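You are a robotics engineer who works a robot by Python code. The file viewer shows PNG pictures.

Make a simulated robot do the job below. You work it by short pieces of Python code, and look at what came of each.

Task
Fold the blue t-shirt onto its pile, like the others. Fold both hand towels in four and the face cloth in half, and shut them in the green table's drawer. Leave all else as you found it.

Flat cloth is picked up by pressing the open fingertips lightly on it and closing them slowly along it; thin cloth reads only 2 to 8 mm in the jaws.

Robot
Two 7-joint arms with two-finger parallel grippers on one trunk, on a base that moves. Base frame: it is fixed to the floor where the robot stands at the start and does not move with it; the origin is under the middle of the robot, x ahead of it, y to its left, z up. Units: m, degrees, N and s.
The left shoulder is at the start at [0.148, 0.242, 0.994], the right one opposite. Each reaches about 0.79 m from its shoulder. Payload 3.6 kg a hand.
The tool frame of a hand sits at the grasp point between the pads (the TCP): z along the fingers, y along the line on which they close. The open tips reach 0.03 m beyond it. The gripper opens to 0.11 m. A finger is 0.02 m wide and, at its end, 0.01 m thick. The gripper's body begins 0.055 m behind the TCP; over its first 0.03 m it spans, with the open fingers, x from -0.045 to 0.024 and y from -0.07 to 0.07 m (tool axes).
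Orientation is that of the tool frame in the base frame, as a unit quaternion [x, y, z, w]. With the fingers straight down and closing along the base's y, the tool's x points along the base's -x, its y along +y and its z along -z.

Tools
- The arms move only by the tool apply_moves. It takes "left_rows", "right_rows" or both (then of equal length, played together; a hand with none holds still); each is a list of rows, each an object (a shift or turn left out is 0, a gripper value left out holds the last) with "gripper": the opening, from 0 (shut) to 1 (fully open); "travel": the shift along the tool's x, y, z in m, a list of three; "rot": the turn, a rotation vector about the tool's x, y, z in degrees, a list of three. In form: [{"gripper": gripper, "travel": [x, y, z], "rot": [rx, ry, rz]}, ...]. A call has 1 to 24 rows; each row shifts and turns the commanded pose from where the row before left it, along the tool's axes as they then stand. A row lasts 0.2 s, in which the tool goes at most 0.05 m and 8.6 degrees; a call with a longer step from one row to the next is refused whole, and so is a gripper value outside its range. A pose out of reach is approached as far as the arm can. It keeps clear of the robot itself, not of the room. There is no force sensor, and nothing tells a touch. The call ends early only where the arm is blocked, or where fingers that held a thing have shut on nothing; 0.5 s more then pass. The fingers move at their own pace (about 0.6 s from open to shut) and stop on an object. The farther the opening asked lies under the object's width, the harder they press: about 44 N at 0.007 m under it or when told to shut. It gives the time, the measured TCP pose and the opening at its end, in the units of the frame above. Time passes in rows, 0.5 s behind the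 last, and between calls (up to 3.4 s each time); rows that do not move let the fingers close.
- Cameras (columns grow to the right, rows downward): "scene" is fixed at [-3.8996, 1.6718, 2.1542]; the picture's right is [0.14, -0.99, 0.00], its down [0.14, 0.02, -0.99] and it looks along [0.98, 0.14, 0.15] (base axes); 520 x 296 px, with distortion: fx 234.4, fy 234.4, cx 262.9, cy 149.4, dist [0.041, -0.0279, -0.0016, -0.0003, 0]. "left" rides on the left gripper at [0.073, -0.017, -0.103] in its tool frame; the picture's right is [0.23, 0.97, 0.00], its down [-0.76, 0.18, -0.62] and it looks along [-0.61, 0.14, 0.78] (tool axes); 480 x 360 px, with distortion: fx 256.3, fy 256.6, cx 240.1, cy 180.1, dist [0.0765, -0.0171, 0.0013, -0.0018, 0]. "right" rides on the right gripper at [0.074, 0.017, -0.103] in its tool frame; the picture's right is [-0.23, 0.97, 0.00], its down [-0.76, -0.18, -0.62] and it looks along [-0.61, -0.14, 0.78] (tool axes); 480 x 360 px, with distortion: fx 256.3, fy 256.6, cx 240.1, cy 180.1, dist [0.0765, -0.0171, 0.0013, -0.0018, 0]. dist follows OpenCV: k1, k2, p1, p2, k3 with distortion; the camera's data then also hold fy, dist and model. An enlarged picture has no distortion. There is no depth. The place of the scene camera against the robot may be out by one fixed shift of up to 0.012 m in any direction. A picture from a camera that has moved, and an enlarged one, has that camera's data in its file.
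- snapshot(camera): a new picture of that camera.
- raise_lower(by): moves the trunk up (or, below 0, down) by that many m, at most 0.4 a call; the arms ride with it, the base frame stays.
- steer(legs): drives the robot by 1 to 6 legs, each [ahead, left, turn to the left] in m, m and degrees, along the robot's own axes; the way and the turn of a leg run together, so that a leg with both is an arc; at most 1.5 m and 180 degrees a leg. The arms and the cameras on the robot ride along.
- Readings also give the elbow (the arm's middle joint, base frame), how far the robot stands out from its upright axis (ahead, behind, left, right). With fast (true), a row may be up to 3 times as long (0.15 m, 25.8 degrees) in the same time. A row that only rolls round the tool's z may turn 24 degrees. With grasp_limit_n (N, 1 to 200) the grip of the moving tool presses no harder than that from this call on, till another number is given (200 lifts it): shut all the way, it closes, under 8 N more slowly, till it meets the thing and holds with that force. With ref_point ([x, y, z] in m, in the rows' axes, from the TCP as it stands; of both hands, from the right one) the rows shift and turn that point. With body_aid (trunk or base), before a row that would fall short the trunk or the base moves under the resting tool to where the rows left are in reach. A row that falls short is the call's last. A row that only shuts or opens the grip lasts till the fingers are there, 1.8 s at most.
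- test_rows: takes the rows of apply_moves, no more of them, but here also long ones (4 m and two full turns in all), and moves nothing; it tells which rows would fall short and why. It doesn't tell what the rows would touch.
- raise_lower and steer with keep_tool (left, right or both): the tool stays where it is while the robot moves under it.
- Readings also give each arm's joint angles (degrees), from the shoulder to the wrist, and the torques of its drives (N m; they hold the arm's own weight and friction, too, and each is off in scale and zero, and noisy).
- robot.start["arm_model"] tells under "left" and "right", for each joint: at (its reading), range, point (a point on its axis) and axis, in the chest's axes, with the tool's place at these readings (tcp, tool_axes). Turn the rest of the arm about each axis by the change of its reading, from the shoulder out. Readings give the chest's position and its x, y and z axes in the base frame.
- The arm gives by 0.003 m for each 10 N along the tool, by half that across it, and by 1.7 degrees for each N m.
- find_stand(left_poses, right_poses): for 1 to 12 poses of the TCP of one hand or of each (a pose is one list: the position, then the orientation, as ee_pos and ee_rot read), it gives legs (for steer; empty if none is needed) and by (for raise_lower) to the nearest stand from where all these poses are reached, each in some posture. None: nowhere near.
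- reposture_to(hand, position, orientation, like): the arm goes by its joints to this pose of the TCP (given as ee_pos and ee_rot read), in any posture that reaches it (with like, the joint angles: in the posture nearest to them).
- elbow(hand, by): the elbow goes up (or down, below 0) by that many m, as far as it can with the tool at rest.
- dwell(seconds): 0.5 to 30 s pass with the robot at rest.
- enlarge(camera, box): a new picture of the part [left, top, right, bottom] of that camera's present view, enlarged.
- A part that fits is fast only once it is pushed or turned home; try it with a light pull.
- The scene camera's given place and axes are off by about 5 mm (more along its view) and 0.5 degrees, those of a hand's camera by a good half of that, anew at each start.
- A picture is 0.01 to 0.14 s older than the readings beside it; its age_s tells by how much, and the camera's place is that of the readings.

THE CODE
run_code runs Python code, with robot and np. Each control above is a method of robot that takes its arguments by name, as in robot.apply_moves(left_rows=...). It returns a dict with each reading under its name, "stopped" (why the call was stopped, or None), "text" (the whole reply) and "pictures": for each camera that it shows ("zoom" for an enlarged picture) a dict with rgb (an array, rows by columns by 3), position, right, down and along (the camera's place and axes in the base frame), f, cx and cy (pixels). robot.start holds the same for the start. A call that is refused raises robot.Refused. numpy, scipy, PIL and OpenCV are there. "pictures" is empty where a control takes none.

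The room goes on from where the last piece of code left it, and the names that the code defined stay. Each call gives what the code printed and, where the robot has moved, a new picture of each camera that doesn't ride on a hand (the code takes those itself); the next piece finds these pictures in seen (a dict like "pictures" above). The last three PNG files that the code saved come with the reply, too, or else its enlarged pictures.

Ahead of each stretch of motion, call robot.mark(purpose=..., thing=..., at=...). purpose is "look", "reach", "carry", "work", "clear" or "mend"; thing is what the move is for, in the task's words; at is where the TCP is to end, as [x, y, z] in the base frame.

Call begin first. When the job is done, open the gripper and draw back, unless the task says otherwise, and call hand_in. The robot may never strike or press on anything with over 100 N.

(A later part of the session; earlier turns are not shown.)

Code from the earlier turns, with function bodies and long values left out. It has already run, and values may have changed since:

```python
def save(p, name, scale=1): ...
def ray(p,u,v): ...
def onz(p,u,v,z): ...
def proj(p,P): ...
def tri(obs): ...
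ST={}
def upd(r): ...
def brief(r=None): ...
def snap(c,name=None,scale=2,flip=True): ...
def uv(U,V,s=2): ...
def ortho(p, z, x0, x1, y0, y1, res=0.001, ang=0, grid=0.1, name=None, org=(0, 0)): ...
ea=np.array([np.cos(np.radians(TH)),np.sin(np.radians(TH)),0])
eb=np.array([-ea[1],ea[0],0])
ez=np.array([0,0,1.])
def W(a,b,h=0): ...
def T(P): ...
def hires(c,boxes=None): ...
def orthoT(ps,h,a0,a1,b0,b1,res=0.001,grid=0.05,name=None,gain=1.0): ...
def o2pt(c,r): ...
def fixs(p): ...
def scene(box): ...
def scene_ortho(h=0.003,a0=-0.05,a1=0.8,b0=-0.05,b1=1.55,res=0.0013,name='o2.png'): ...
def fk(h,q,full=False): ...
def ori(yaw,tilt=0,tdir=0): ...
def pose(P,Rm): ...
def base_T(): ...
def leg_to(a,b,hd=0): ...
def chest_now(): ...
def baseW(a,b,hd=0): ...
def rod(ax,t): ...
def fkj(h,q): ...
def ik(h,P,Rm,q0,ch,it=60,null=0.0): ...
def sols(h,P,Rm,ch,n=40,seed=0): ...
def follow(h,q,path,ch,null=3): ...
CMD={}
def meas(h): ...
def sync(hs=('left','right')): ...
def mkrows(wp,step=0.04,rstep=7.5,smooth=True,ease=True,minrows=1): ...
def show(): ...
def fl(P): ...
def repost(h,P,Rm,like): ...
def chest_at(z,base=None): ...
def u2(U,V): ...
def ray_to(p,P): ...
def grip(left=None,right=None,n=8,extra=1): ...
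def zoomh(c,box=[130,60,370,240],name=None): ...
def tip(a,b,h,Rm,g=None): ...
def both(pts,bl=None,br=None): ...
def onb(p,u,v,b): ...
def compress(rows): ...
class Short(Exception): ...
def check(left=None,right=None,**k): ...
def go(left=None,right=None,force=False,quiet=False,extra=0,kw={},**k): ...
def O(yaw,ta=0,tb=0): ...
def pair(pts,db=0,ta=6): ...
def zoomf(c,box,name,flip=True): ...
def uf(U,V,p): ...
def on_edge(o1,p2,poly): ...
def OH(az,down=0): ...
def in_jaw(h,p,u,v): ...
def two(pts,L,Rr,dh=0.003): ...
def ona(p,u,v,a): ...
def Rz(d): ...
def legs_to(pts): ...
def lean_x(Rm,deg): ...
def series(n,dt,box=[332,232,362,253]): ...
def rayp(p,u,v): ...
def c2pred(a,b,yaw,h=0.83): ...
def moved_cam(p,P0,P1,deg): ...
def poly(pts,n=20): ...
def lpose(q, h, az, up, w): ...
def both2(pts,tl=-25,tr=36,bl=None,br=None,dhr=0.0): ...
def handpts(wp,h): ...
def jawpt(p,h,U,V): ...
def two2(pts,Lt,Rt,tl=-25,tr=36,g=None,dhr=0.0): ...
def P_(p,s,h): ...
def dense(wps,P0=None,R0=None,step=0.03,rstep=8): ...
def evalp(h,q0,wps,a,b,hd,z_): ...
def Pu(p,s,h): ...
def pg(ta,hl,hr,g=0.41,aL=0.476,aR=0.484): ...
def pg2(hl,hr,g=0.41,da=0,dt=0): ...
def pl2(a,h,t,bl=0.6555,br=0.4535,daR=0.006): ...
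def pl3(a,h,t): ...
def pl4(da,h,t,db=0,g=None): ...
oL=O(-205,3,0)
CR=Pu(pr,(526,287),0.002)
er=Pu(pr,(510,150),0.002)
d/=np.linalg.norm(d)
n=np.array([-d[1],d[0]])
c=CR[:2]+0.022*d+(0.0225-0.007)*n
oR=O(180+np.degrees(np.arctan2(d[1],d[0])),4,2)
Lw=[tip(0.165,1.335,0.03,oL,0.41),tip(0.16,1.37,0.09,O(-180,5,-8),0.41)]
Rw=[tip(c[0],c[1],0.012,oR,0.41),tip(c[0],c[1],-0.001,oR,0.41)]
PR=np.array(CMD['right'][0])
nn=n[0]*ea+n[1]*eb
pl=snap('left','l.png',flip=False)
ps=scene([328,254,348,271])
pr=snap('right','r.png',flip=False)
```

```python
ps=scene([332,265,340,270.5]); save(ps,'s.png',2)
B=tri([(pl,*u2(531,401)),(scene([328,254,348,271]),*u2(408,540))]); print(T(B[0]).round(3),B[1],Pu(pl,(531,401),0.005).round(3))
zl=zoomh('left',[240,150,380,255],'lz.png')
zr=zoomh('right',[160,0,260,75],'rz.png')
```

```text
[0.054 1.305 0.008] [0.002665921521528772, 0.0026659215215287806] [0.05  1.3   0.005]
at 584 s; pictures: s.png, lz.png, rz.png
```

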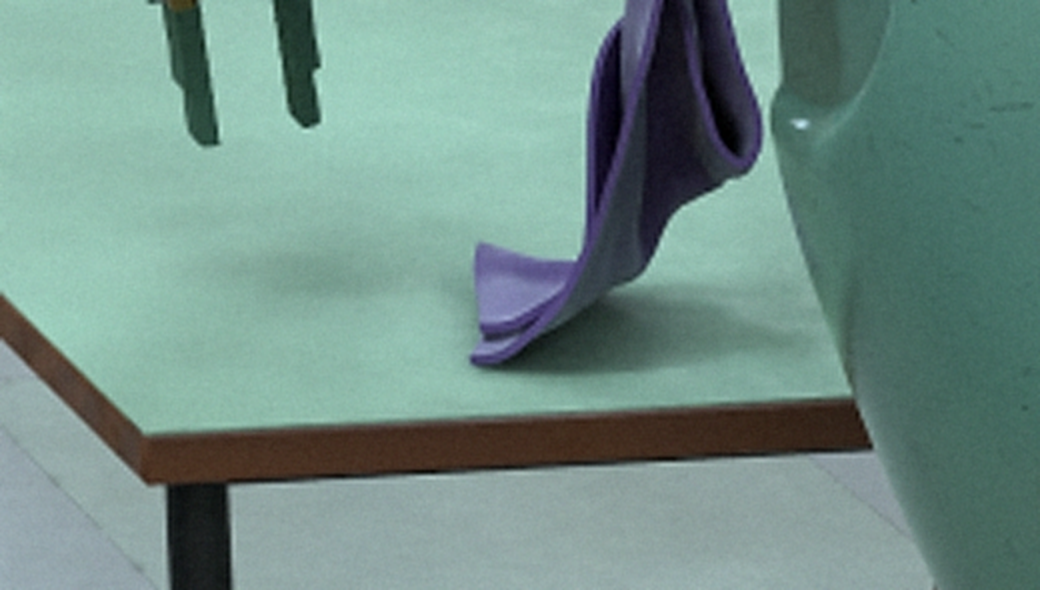

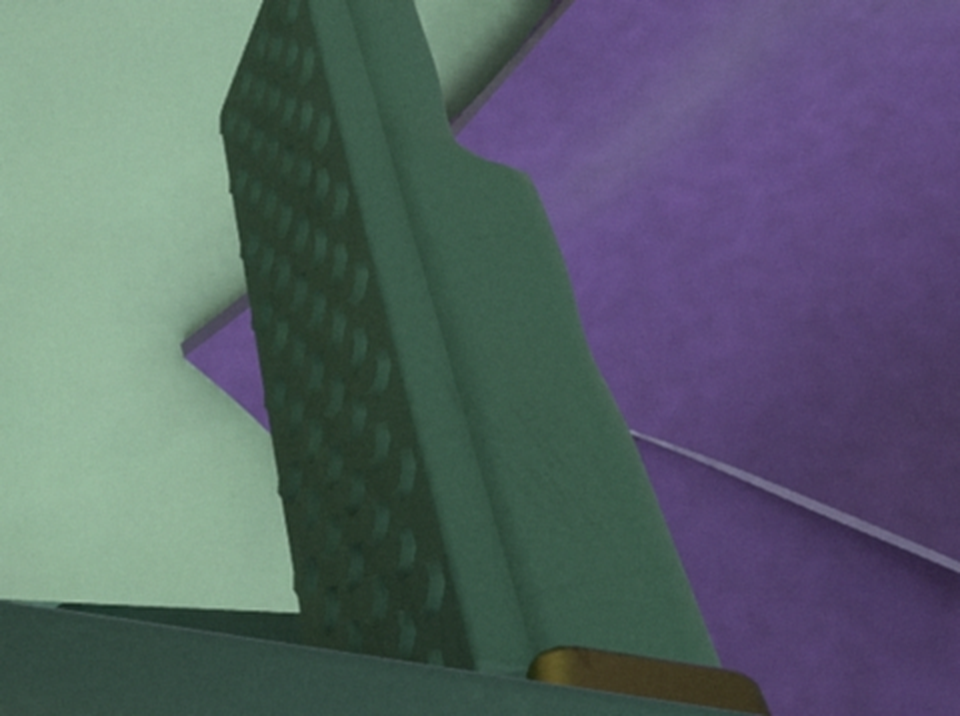

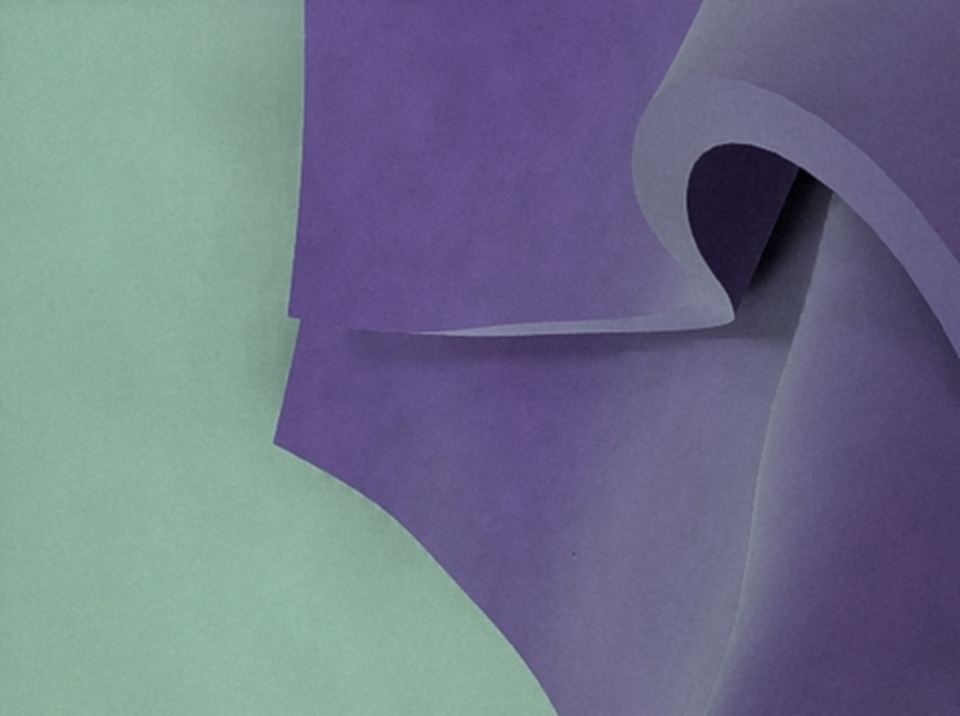

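```python
for s,h in [((273,443),0.003),((299,320),0.003),((289,317),0.012),((304,100),0.012),((390,512),0.005),((480,610),0.02),((430,333),0.012)]: print(s,Pu(zr,s,h).round(3))
for s,h in [((181,350),0.005),((245,297),0.005),((268,430),0.005),((452,130),0.012),((570,3),0.012)]: print('L',s,Pu(zl,s,h).round(3))
```

```text
(273, 443) [0.058 1.296 0.003]
(299, 320) [0.071 1.287 0.003]
(289, 317) [0.075 1.284 0.012]
(304, 100) [0.095 1.274 0.012]
(390, 512) [0.049 1.283 0.005]
(480, 610) [0.041 1.268 0.02 ]
(430, 333) [0.07  1.267 0.012]
L (181, 350) [0.049 1.3   0.005]
L (245, 297) [0.061 1.293 0.005]
L (268, 430) [0.033 1.279 0.005]
L (452, 130) [0.102 1.274 0.012]
L (570, 3) [0.125 1.264 0.012]
at 584 s; pictures: none, as the robot has not moved
```

```python
oL=O(-210,3,0)
Lw=[tip(0.075,1.33,0.07,O(-200,4,-3),0.365),tip(0.056,1.292,0.04,oL,0.365)]
Rw=[tip(0.04,1.16,0.165,O(180,-6,15),None),tip(0.02,1.14,0.138,O(180,-5,15),None)]
print(check(left=Lw,right=Rw))
go(left=Lw,right=Rw,step=0.02)
pl=snap('left','l.png',flip=False)
zl=zoomh('left',[170,40,330,200],'lz.png')
ps=scene([332,265,340,270.5]); save(ps,'s.png',2)
```

```text
every row is in reach
 left: T=[0.0541 1.2923 0.0687] cmd-meas=[ 0.3615 -0.3231  1.2589] mm, rot err 0.2 w=0.0394 q=[106.3, 54.5, -113.6, 129.3, -129.1, 85.8, 22.1] tq=[14.6, -1.07, 6.53, 0.48]
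 right: T=[0.0232 1.1323 0.1664] cmd-meas=[-0.5581 -0.048   0.4675] mm, rot err 0.4 w=0.0058 q=[95.5, 11.1, -82.9, 110.7, -121.3, 98.7, 67.5] tq=[12.5, -0.32, 9.17, 0.75]
 t 586.7 base [-0.3466  1.0717  0.    ] chest 1.1266
pic 145 left [0.3333 1.0944 0.9534]
at 587 s; pictures: scene, l.png, lz.png, s.png
```

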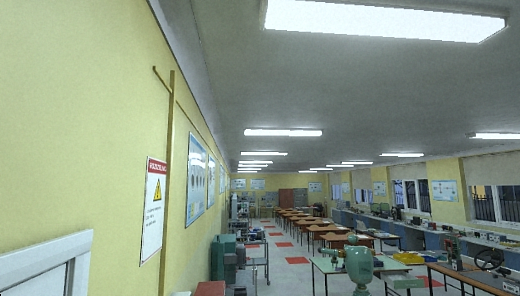

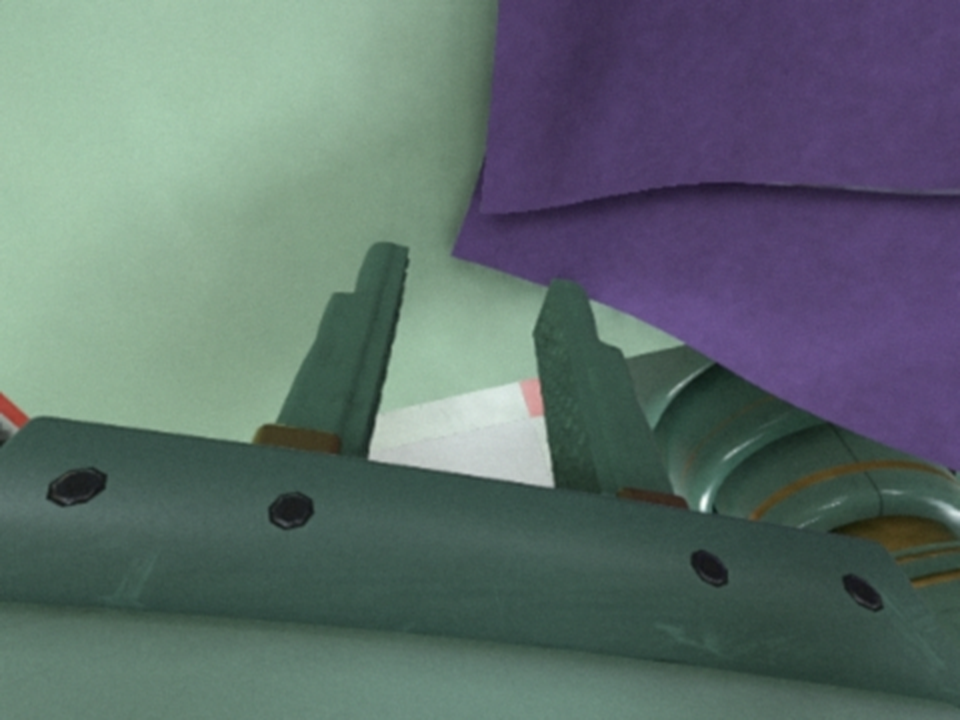

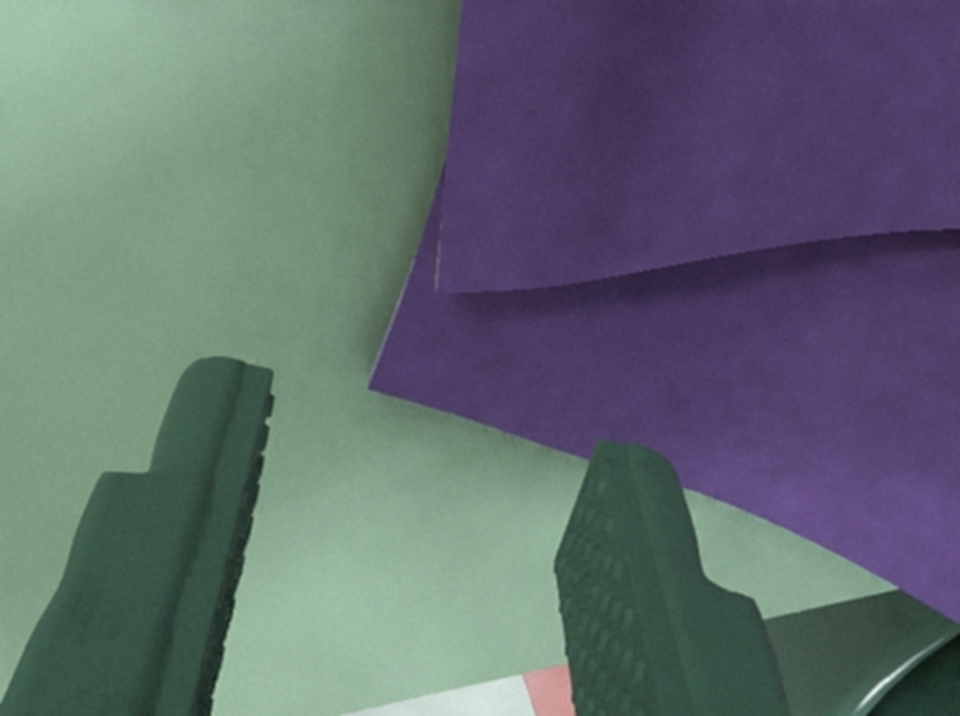

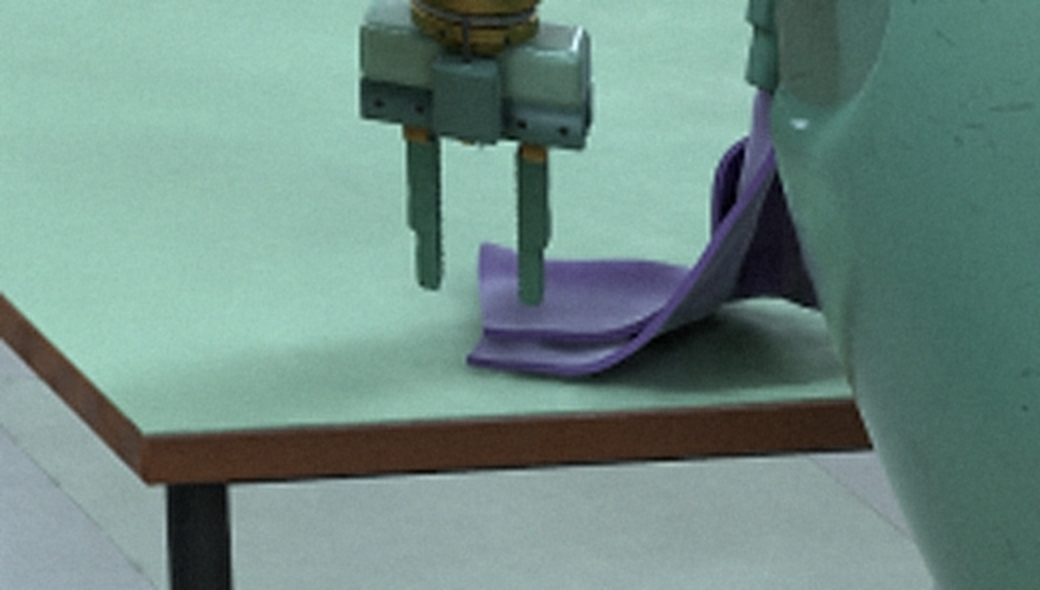

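```python
c0=np.array([0.056,1.292]); d1=np.array([np.cos(np.radians(-30)),np.sin(np.radians(-30))]); d2=np.array([d1[1],-d1[0]])
for s,h in [((368,388),0.008),((368,388),0.005),((413,260),0.005),((437,291),0.012),((437,291),0.016),((600,282),0.012),((585,457),0.005),((700,492),0.005)]:
    q=Pu(zl,s,h)[:2]-c0; print(s,h,round(q@d1,4),round(q@d2,4))
```

```text
(368, 388) 0.008 -0.0098 -0.0088
(368, 388) 0.005 -0.0112 -0.0087
(413, 260) 0.005 0.0101 -0.0062
(437, 291) 0.012 0.0089 -0.0022
(437, 291) 0.016 0.0103 -0.0025
(600, 282) 0.012 0.0155 0.02
(585, 457) 0.005 -0.0147 0.0279
(700, 492) 0.005 -0.0164 0.0483
at 587 s; pictures: none, as the robot has not moved
```

```python
c=c0-0.0042*d1+0.004*d2
go(left=[tip(c[0],c[1],0.002,O(-210,2,-1),0.365)],step=0.012,minrows=5)
zl0=zoomh('left',[170,70,330,230],'lz0.png')
PL=np.array(CMD['left'][0]); nn=d2[0]*ea+d2[1]*eb
lag=(np.array(ST['left_ee_pos'])-PL)[2]; print(lag)
if 0.001<lag<0.006:
    go(left=[(PL+0.016*nn+0.0003*ez,None,0)],minrows=8,ease=False,extra=2)
zl=zoomh('left',[170,70,330,230],'lz.png')
ps=scene([332,265,340,270.5]); save(ps,'s.png',2)
```

```text
left: T=[0.0504 1.2911 0.0351] cmd-meas=[-1.0384  0.0624 -3.1228] mm, rot err 0.3 w=0.0392 q=[100.9, 54.1, -114.3, 126.8, -131.2, 81.4, 23.3] tq=[10.11, -0.75, 3.57, 0.69]
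 right: T=[0.0229 1.1322 0.1663] cmd-meas=[-0.3151  0.0968  0.5675] mm, rot err 0.4 w=0.0058 q=[95.4, 11.1, -83.0, 110.6, -121.3, 98.7, 67.5] tq=[12.68, 0.18, 9.78, 0.56]
 t 588.3 base [-0.3466  1.0717  0.    ] chest 1.1267
0.0031228415513355756
 left: T=[0.0426 1.2779 0.0351] cmd-meas=[-1.2638 -0.598  -2.8228] mm, rot err 0.3 w=0.0029 q=[100.2, 52.0, -113.9, 128.3, -132.9, 82.5, 26.7] tq=[10.03, -1.43, 3.67, 1.65]
 right: T=[0.0228 1.1322 0.1665] cmd-meas=[-0.2182  0.0723  0.3675] mm, rot err 0.4 w=0.0058 q=[95.4, 11.1, -82.9, 110.7, -121.3, 98.7, 67.5] tq=[12.92, 0.13, 9.73, 0.83]
 t 590.3 base [-0.3466  1.0717  0.    ] chest 1.1266
at 590 s; pictures: scene, lz0.png, lz.png, s.png
```

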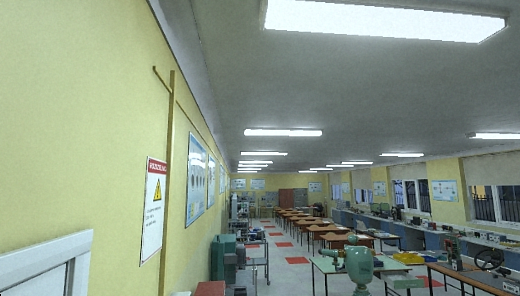

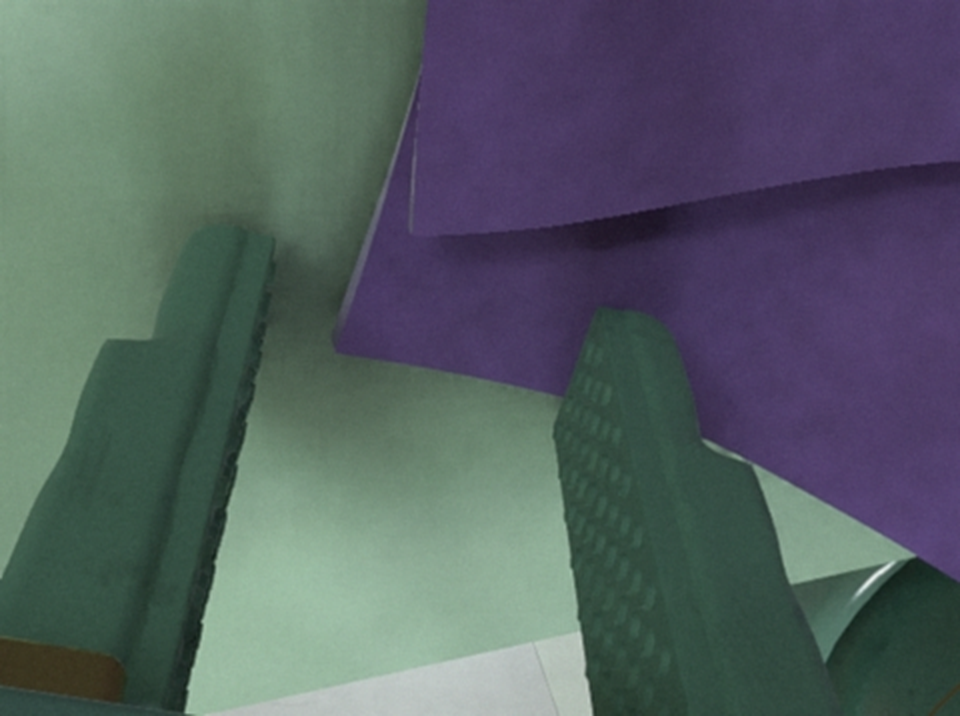

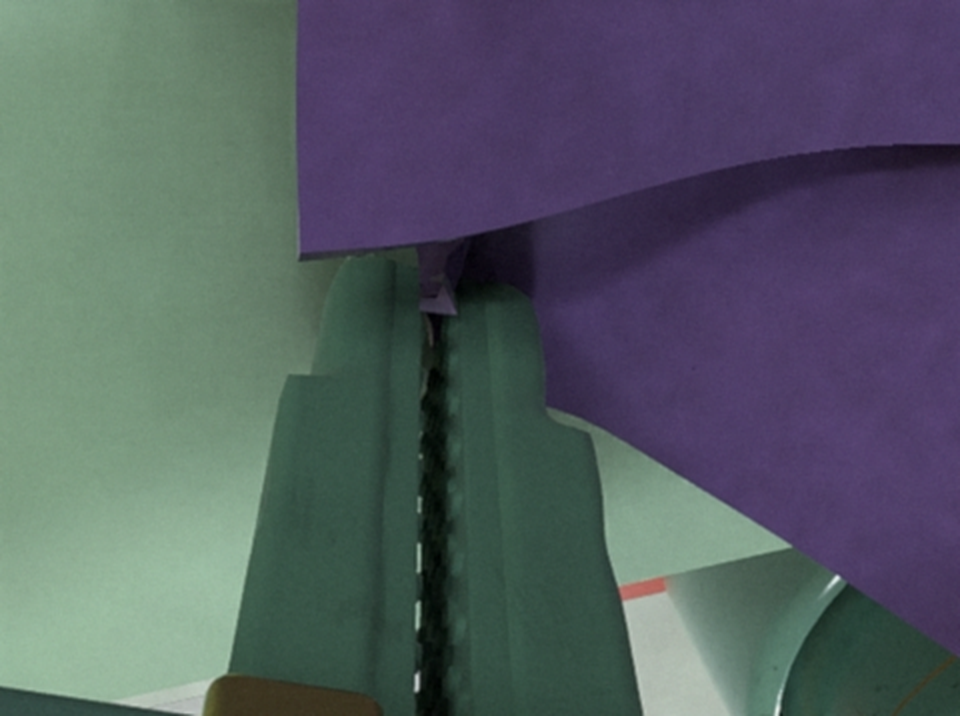

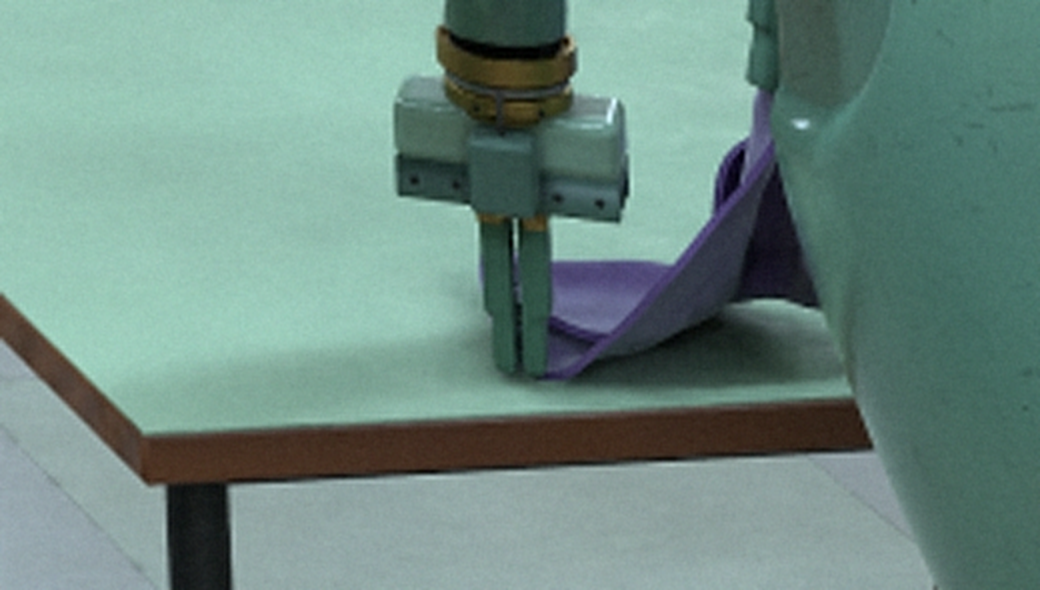

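```python
bl,br=1.20,1.002
def pl5(a,h,t,dh=-0.014,da=0.0,g=None): return (tip(a,bl,h+0.003,O(-180,t,-4),g),tip(a+da,br,h+dh,O(180,t,4),g))
Lw=[tip(0.045,1.27,0.08,O(-200,0,-3),None),tip(0.04,1.235,0.19,O(-186,-8,-4),None),pl5(0.02,0.31,-15)[0]]
Rw=[tip(0.025,1.10,0.16,O(180,-6,10),None),tip(0.035,1.045,0.20,O(180,-10,6),None),pl5(0.02,0.31,-15)[1]]
print(check(left=Lw,right=Rw))
go(left=Lw,right=Rw,step=0.03,extra=3)
pl=snap('left','l.png',flip=False); pr=snap('right','r.png',flip=False)
ps=scene([330,245,356,270]); save(ps,'s.png',2)
```

```text
every row is in reach
 left: T=[0.0277 1.2023 0.3409] cmd-meas=[ 0.0745 -0.3233  1.0072] mm, rot err 0.3 w=0.0026 q=[129.8, 38.4, -89.5, 111.2, -88.9, 121.1, 35.4] tq=[16.55, -1.79, 6.5, -4.32]
 right: T=[0.0282 0.9999 0.3245] cmd-meas=[-0.3899  0.0321  0.4072] mm, rot err 0.2 w=0.0058 q=[117.1, 26.7, -77.3, 107.5, -99.5, 126.0, 42.7] tq=[12.01, -0.01, 7.86, -1.9]
 t 593.4 base [-0.3466  1.0717  0.    ] chest 1.1278
pic 146 left [0.3485 1.0522 1.198 ]
pic 147 right [0.4109 0.8109 1.1807]
at 594 s; pictures: scene, l.png, r.png, s.png
```

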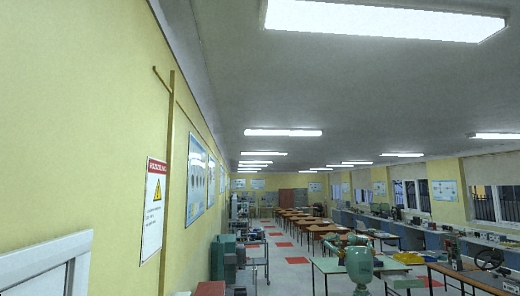

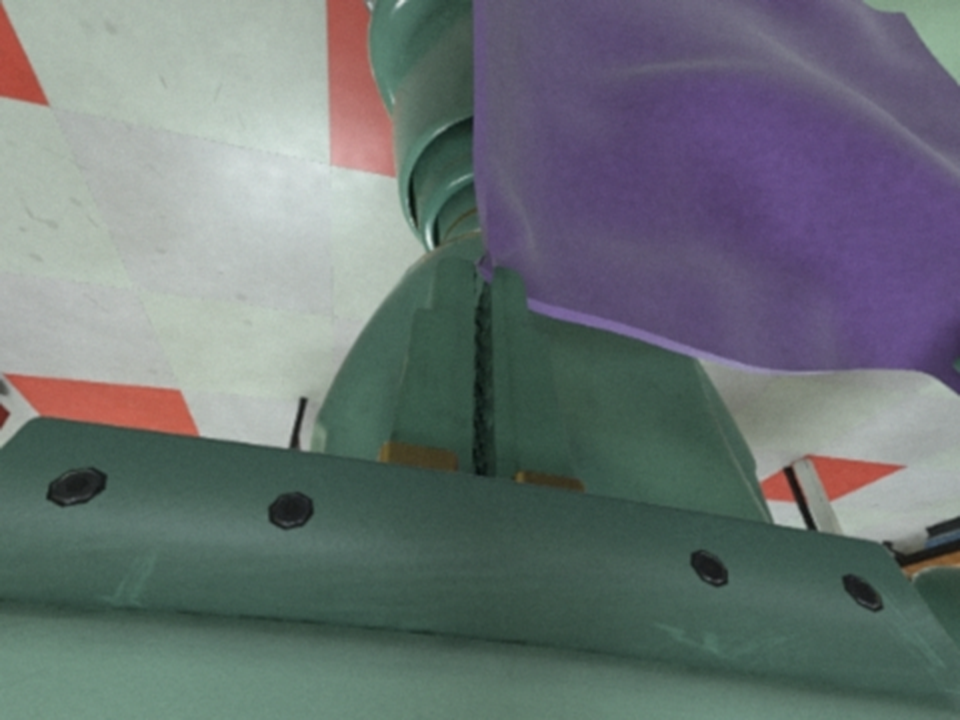

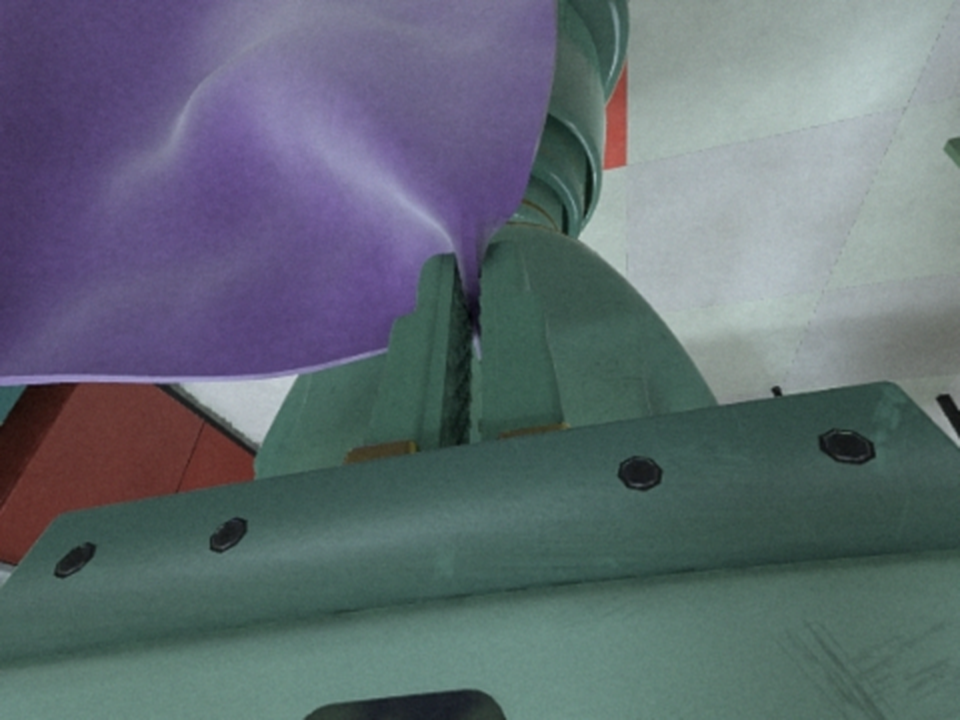

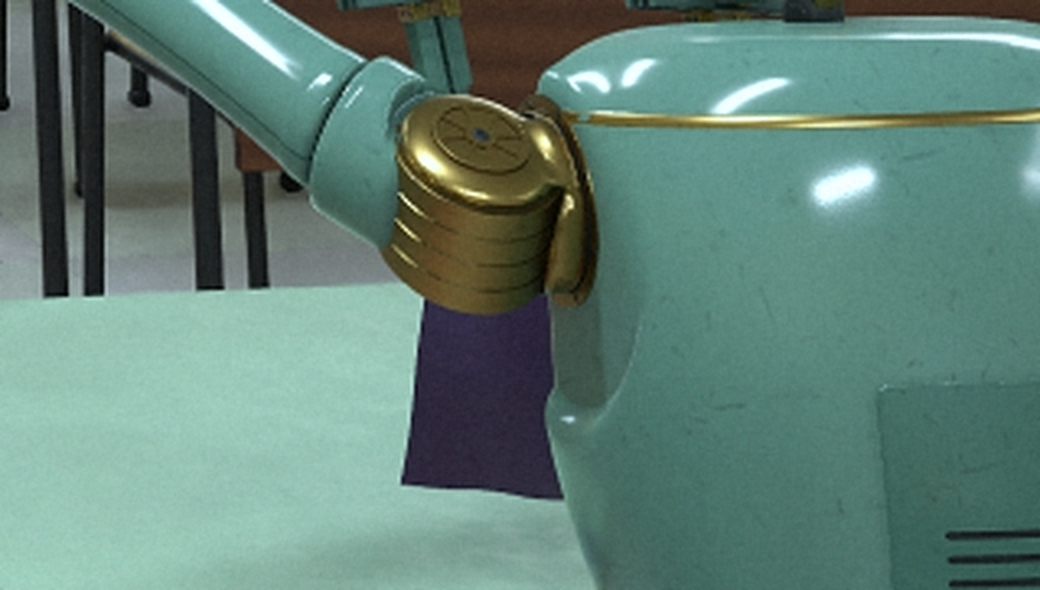

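```python
robot.mark(purpose='work',thing='face cloth',at=W(0.10,1.0,0.012).tolist())
w=[pl5(-0.055,0.295,-10),pl5(-0.058,0.215,-8)]
go(left=[x[0] for x in w],right=[x[1] for x in w],step=0.03,quiet=True)
w=[pl5(0.0,0.19,-6,-0.013,-0.004),pl5(0.10,0.135,-3,-0.01,-0.01),pl5(0.20,0.09,0,-0.006,-0.012),pl5(0.275,0.065,2,-0.003,-0.012),pl5(0.235,0.052,3,0,0.0),pl5(0.15,0.045,4,0,0.014)]
go(left=[x[0] for x in w],right=[x[1] for x in w],step=0.025)
pl=snap('left','l.png',flip=False); pr=snap('right','r.png',flip=False)
ps=scene([333,259,353,274]); save(ps,'s.png',2)
```

```text
left: T=[0.1477 1.2022 0.0769] cmd-meas=[ 0.1863 -0.108   0.954 ] mm, rot err 0.4 w=0.0026 q=[103.1, 35.3, -106.2, 106.1, -119.9, 82.5, 48.9] tq=[19.18, -0.68, 7.79, -0.29]
 right: T=[0.1628 0.9992 0.0747] cmd-meas=[-0.8771  0.7145  0.154 ] mm, rot err 0.5 w=0.0058 q=[95.0, 25.1, -95.9, 97.3, -127.9, 91.9, 46.4] tq=[15.07, 0.1, 9.05, 1.15]
 t 601.1 base [-0.3466  1.0717  0.    ] chest 1.1277
pic 148 left [0.4342 1.0757 0.9613]
pic 149 right [0.5109 0.8329 0.959 ]
at 601 s; pictures: scene, l.png, r.png, s.png
```

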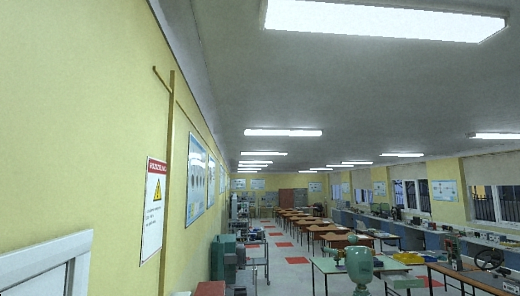

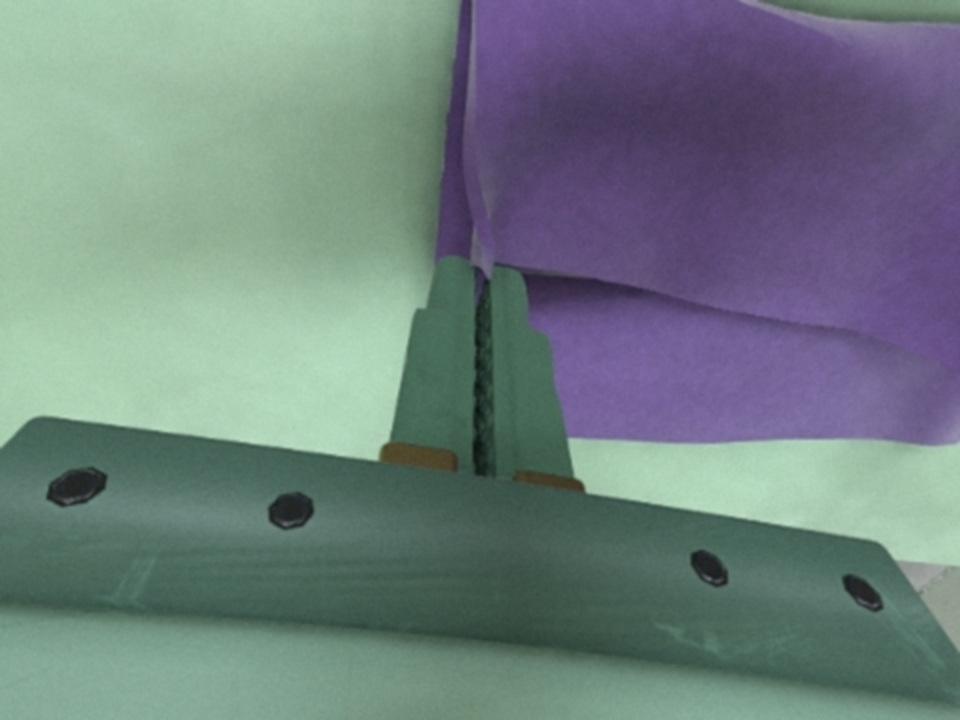

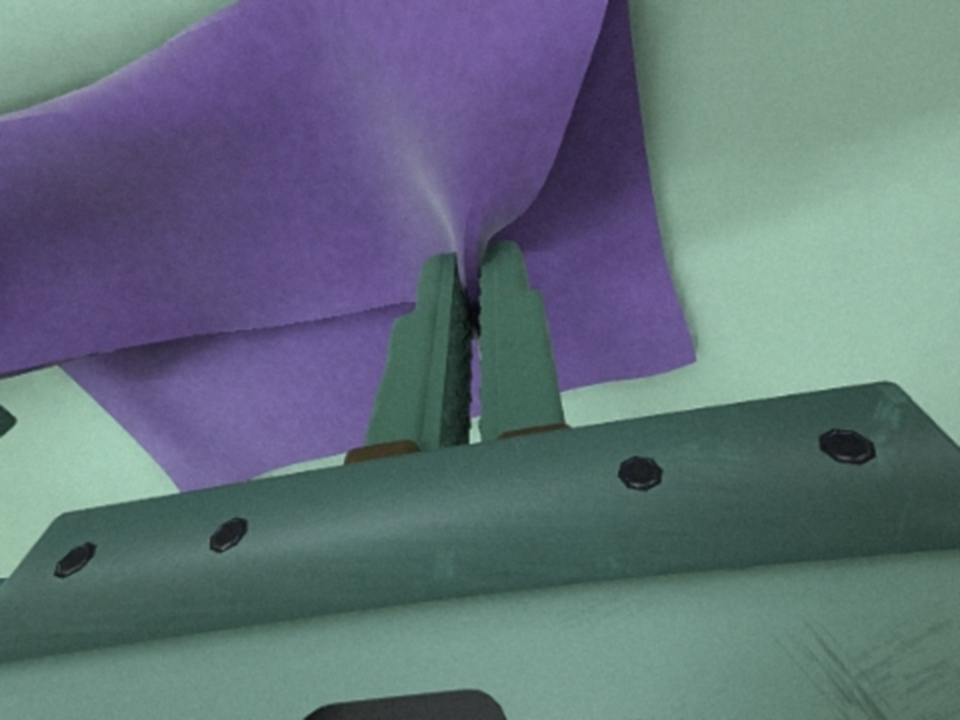

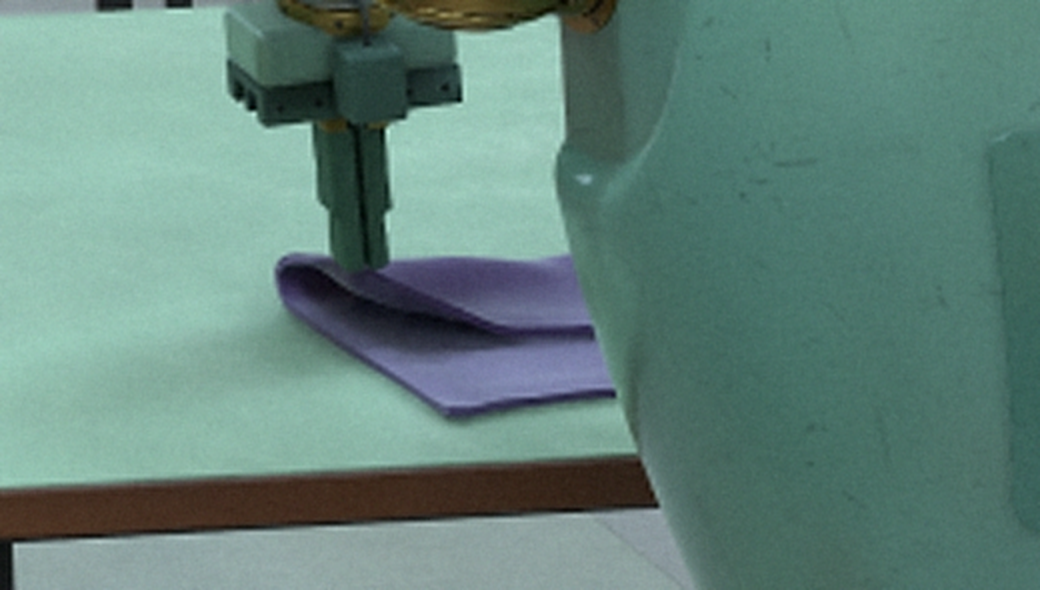

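```python
for s,h in [((460,3),0.008),((445,130),0.005),((436,255),0.005),((570,438),0.005),((700,442),0.005),((850,438),0.005),((950,444),0.005),((600,280),0.02),((800,325),0.02)]: print('L',s,Pu(pl,s,h).round(3))
for s,h in [((696,361),0.002),((655,200),0.002),((628,3),0.004),((560,390),0.002),((330,458),0.002),((255,478),0.002),((180,492),0.002),((62,367),0.002)]: print('R',s,Pu(pr,s,h).round(3))
print(Pu(ps,(448,414),0.003).round(3),Pu(ps,(610,392),0.003).round(3))
zl=zoomh('left',[210,90,290,170],'lz.png')
```

```text
L (460, 3) [0.211 1.217 0.008]
L (445, 130) [0.178 1.215 0.005]
L (436, 255) [0.136 1.21  0.005]
L (570, 438) [0.055 1.129 0.005]
L (700, 442) [0.063 1.062 0.005]
L (850, 438) [0.078 0.986 0.005]
L (950, 444) [0.083 0.93  0.005]
L (600, 280) [0.145 1.152 0.02 ]
L (800, 325) [0.141 1.067 0.02 ]
R (696, 361) [0.093 0.931 0.002]
R (655, 200) [0.163 0.944 0.002]
R (628, 3) [0.219 0.95  0.004]
R (560, 390) [0.087 0.987 0.002]
R (330, 458) [0.063 1.107 0.002]
R (255, 478) [0.056 1.152 0.002]
R (180, 492) [0.052 1.199 0.002]
R (62, 367) [0.138 1.205 0.002]
[0.057 1.201 0.003] [0.076 1.103 0.003]
at 601 s; pictures: lz.png
```

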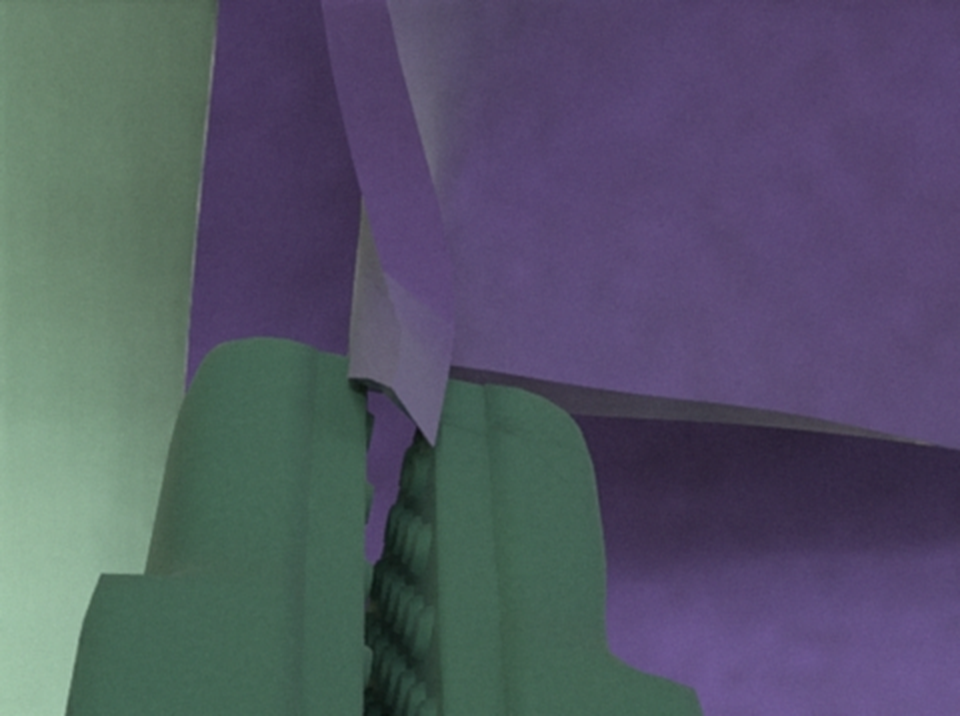

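```python
Lw=[tip(0.10,1.20,0.04,O(-177,4,-4),None),tip(0.06,1.198,0.028,O(-174,3,-4),None),tip(0.046,1.197,0.014,O(-174,3,-4),None)]
Rw=[tip(0.138,0.987,0.038,O(184,4,4),None),tip(0.116,0.976,0.026,O(188,4,3),None),tip(0.109,0.974,0.008,O(188,4,2),None)]
go(left=Lw,right=Rw,step=0.012)
pl=snap('left','l.png',flip=False); pr=snap('right','r.png',flip=False)
ps=scene([333,259,353,274]); save(ps,'s.png',2)
```

```text
left: T=[0.0446 1.1993 0.0432] cmd-meas=[-0.132  -0.2234  0.6859] mm, rot err 0.3 w=0.0026 q=[98.1, 39.3, -109.7, 126.0, -132.9, 82.7, 73.0] tq=[16.46, 0.03, 6.33, 1.21]
 right: T=[0.1075 0.9732 0.0384] cmd-meas=[-0.6014 -0.2064 -0.4913] mm, rot err 0.1 w=0.0058 q=[92.4, 30.6, -100.9, 109.5, -133.5, 90.1, 47.2] tq=[12.71, 0.26, 8.18, 0.78]
 t 603.7 base [-0.3466  1.0717  0.    ] chest 1.1276
pic 150 left [0.3328 1.0547 0.9257]
pic 151 right [0.4629 0.8087 0.9232]
at 604 s; pictures: scene, l.png, r.png, s.png
```

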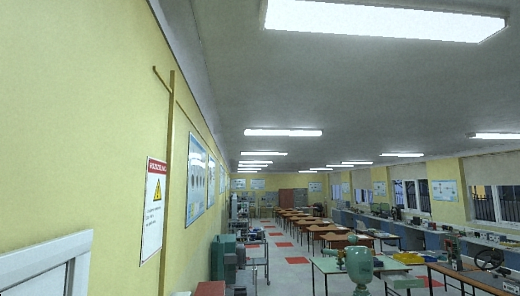

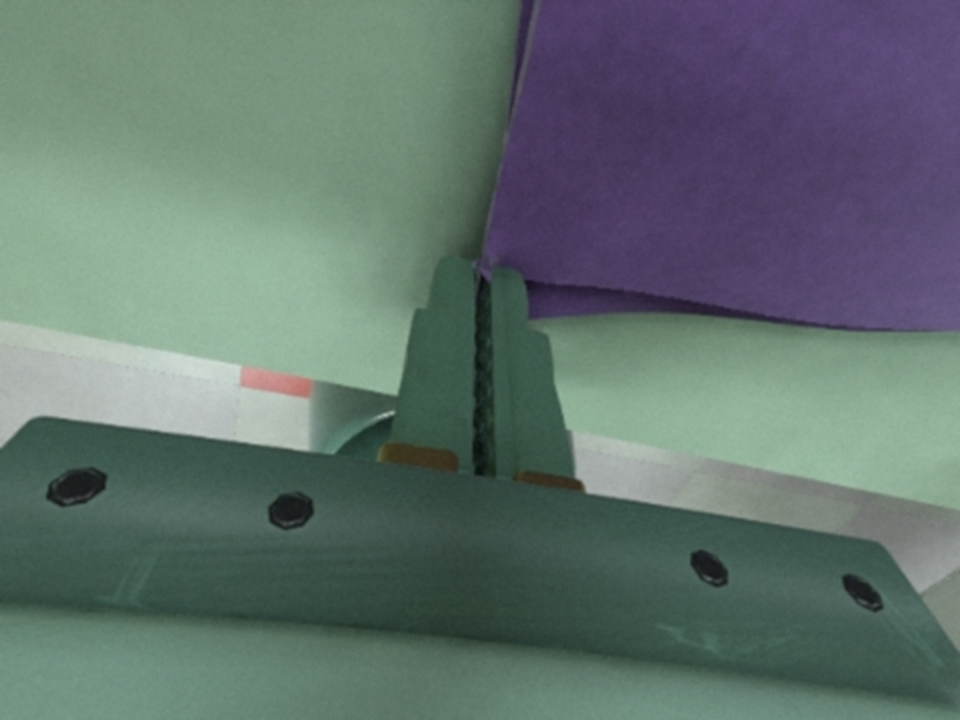

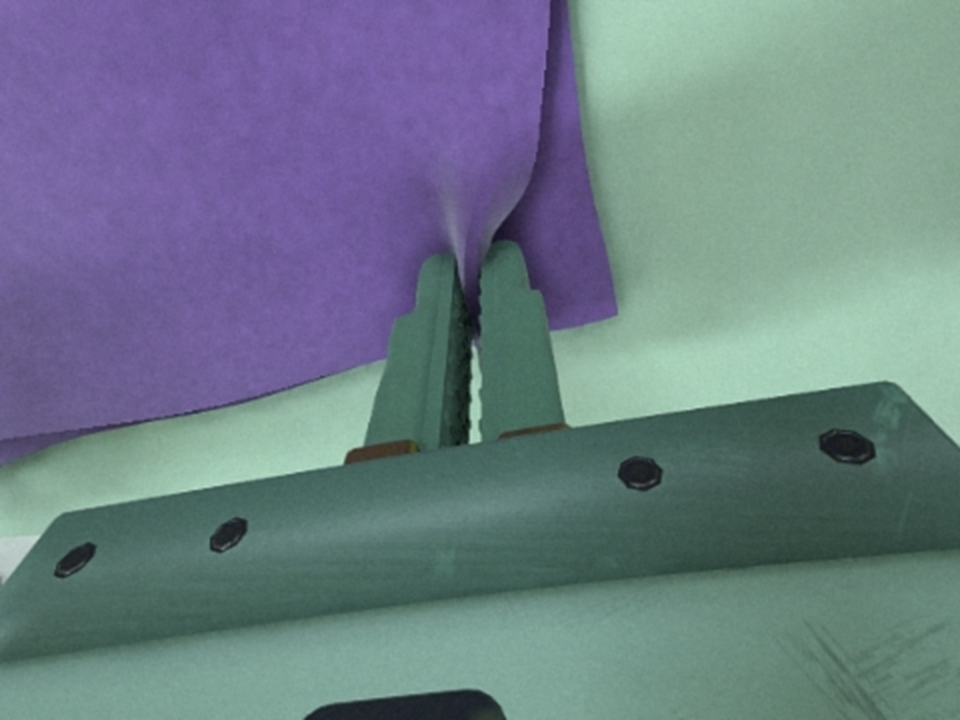

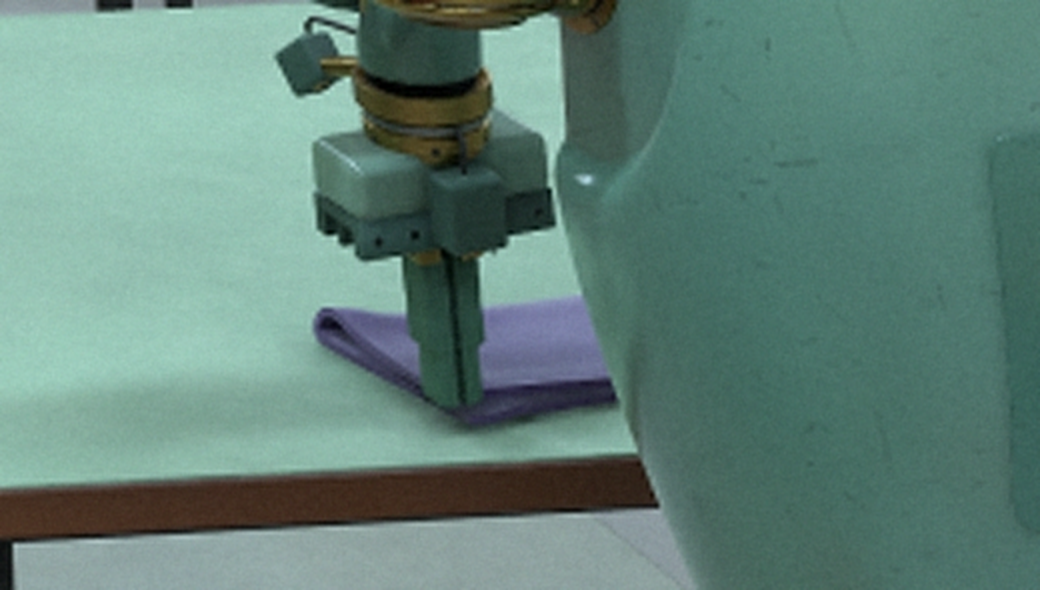

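```python
go(left=[tip(0.038,1.197,0.013,O(-174,3,-4),None)],minrows=2,quiet=True)
robot.mark(purpose='reach',thing='face cloth',at=W(0.118,0.952,0.003).tolist())
Lw=[tip(0.038,1.197,0.016,O(-174,3,-4),0.2),tip(0.055,1.193,0.04,O(-174,3,-5),0.41),tip(0.074,1.188,0.035,O(-174,3,-6),0.41)]
Rw=[tip(0.111,0.964,0.012,O(188,4,3),0.25),tip(0.115,0.955,0.025,O(188,4,5),0.41),tip(0.119,0.953,0.032,O(188,4,6),0.41)]
go(left=Lw,right=Rw,step=0.012)
pl=snap('left','l.png',flip=False); pr=snap('right','r.png',flip=False)
```

```text
left: T=[0.0722 1.1921 0.0647] cmd-meas=[ 0.1909 -0.972   0.0948] mm, rot err 0.3 w=0.0451 q=[99.9, 38.7, -106.1, 121.3, -126.8, 83.0, 67.4] tq=[16.74, -0.11, 7.06, 1.11]
 right: T=[0.1177 0.9496 0.0613] cmd-meas=[-0.8419  0.2409  0.463 ] mm, rot err 0.1 w=0.0453 q=[93.4, 37.3, -97.8, 111.7, -129.4, 87.7, 42.8] tq=[13.65, 0.98, 8.84, 1.6]
 t 606.5 base [-0.3466  1.0717  0.    ] chest 1.1276
pic 152 left [0.3614 1.0572 0.946 ]
pic 153 right [0.4798 0.7809 0.9454]
at 606 s; pictures: scene, l.png, r.png
```

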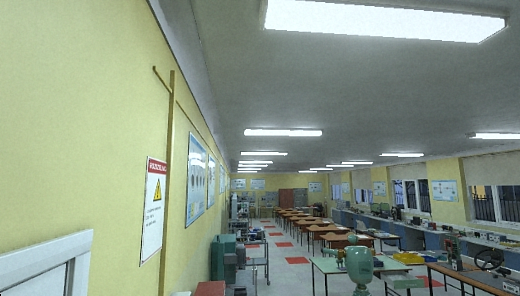

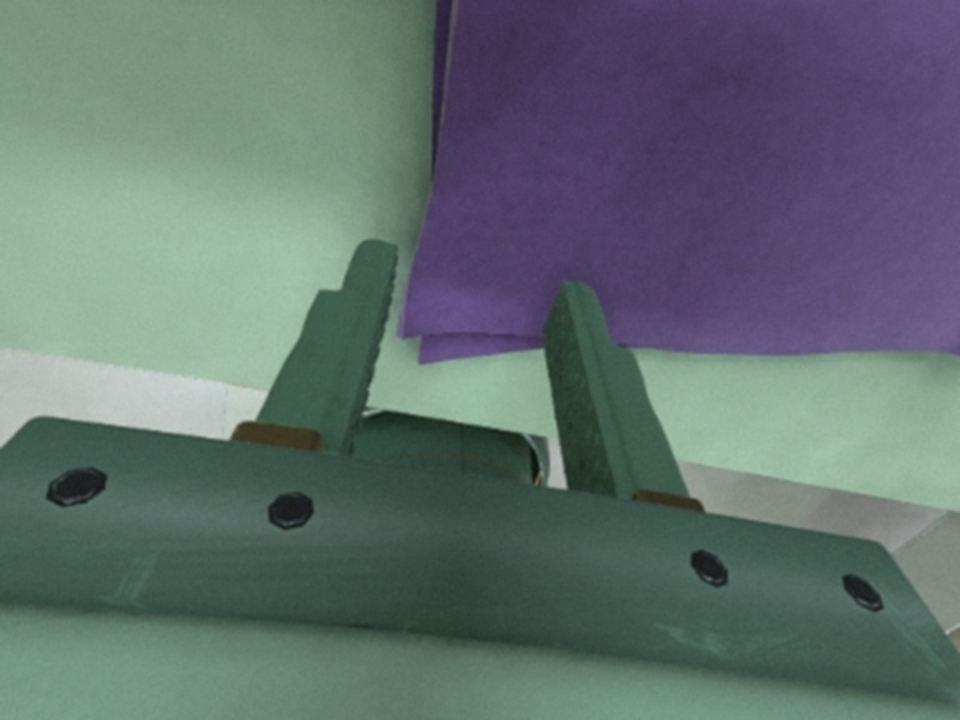

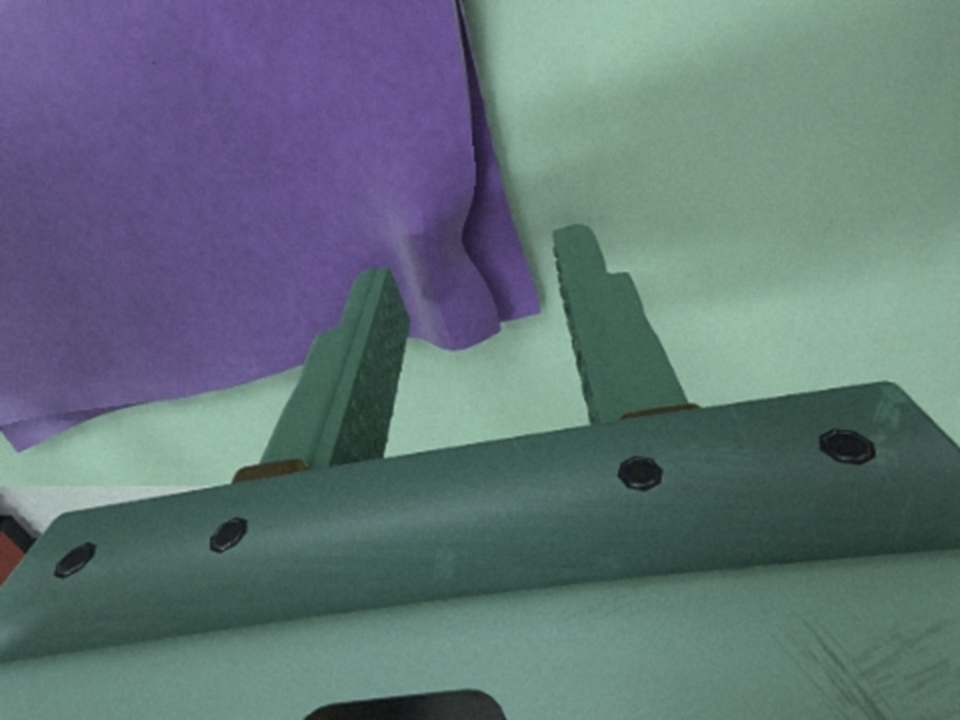

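```python
for s,h in [((399,337),0.012),((420,363),0.005),((420,230),0.008),((432,170),0.007),((436,3),0.007)]: print('L',s,Pu(pl,s,h).round(3))
for s,h in [((540,313),0.002),((515,220),0.002),((490,140),0.002),((499,328),0.006),((462,238),0.008),((395,240),0.006),((410,338),0.006)]: print('R',s,Pu(pr,s,h).round(3))
```

```text
L (399, 337) [0.032 1.204 0.012]
L (420, 363) [0.017 1.192 0.005]
L (420, 230) [0.072 1.206 0.008]
L (432, 170) [0.091 1.208 0.007]
L (436, 3) [0.13  1.218 0.007]
R (540, 313) [0.091 0.936 0.002]
R (515, 220) [0.126 0.943 0.002]
R (490, 140) [0.151 0.95  0.002]
R (499, 328) [0.088 0.951 0.006]
R (462, 238) [0.123 0.96  0.008]
R (395, 240) [0.123 0.984 0.006]
R (410, 338) [0.084 0.985 0.006]
at 606 s; pictures: none, as the robot has not moved
```

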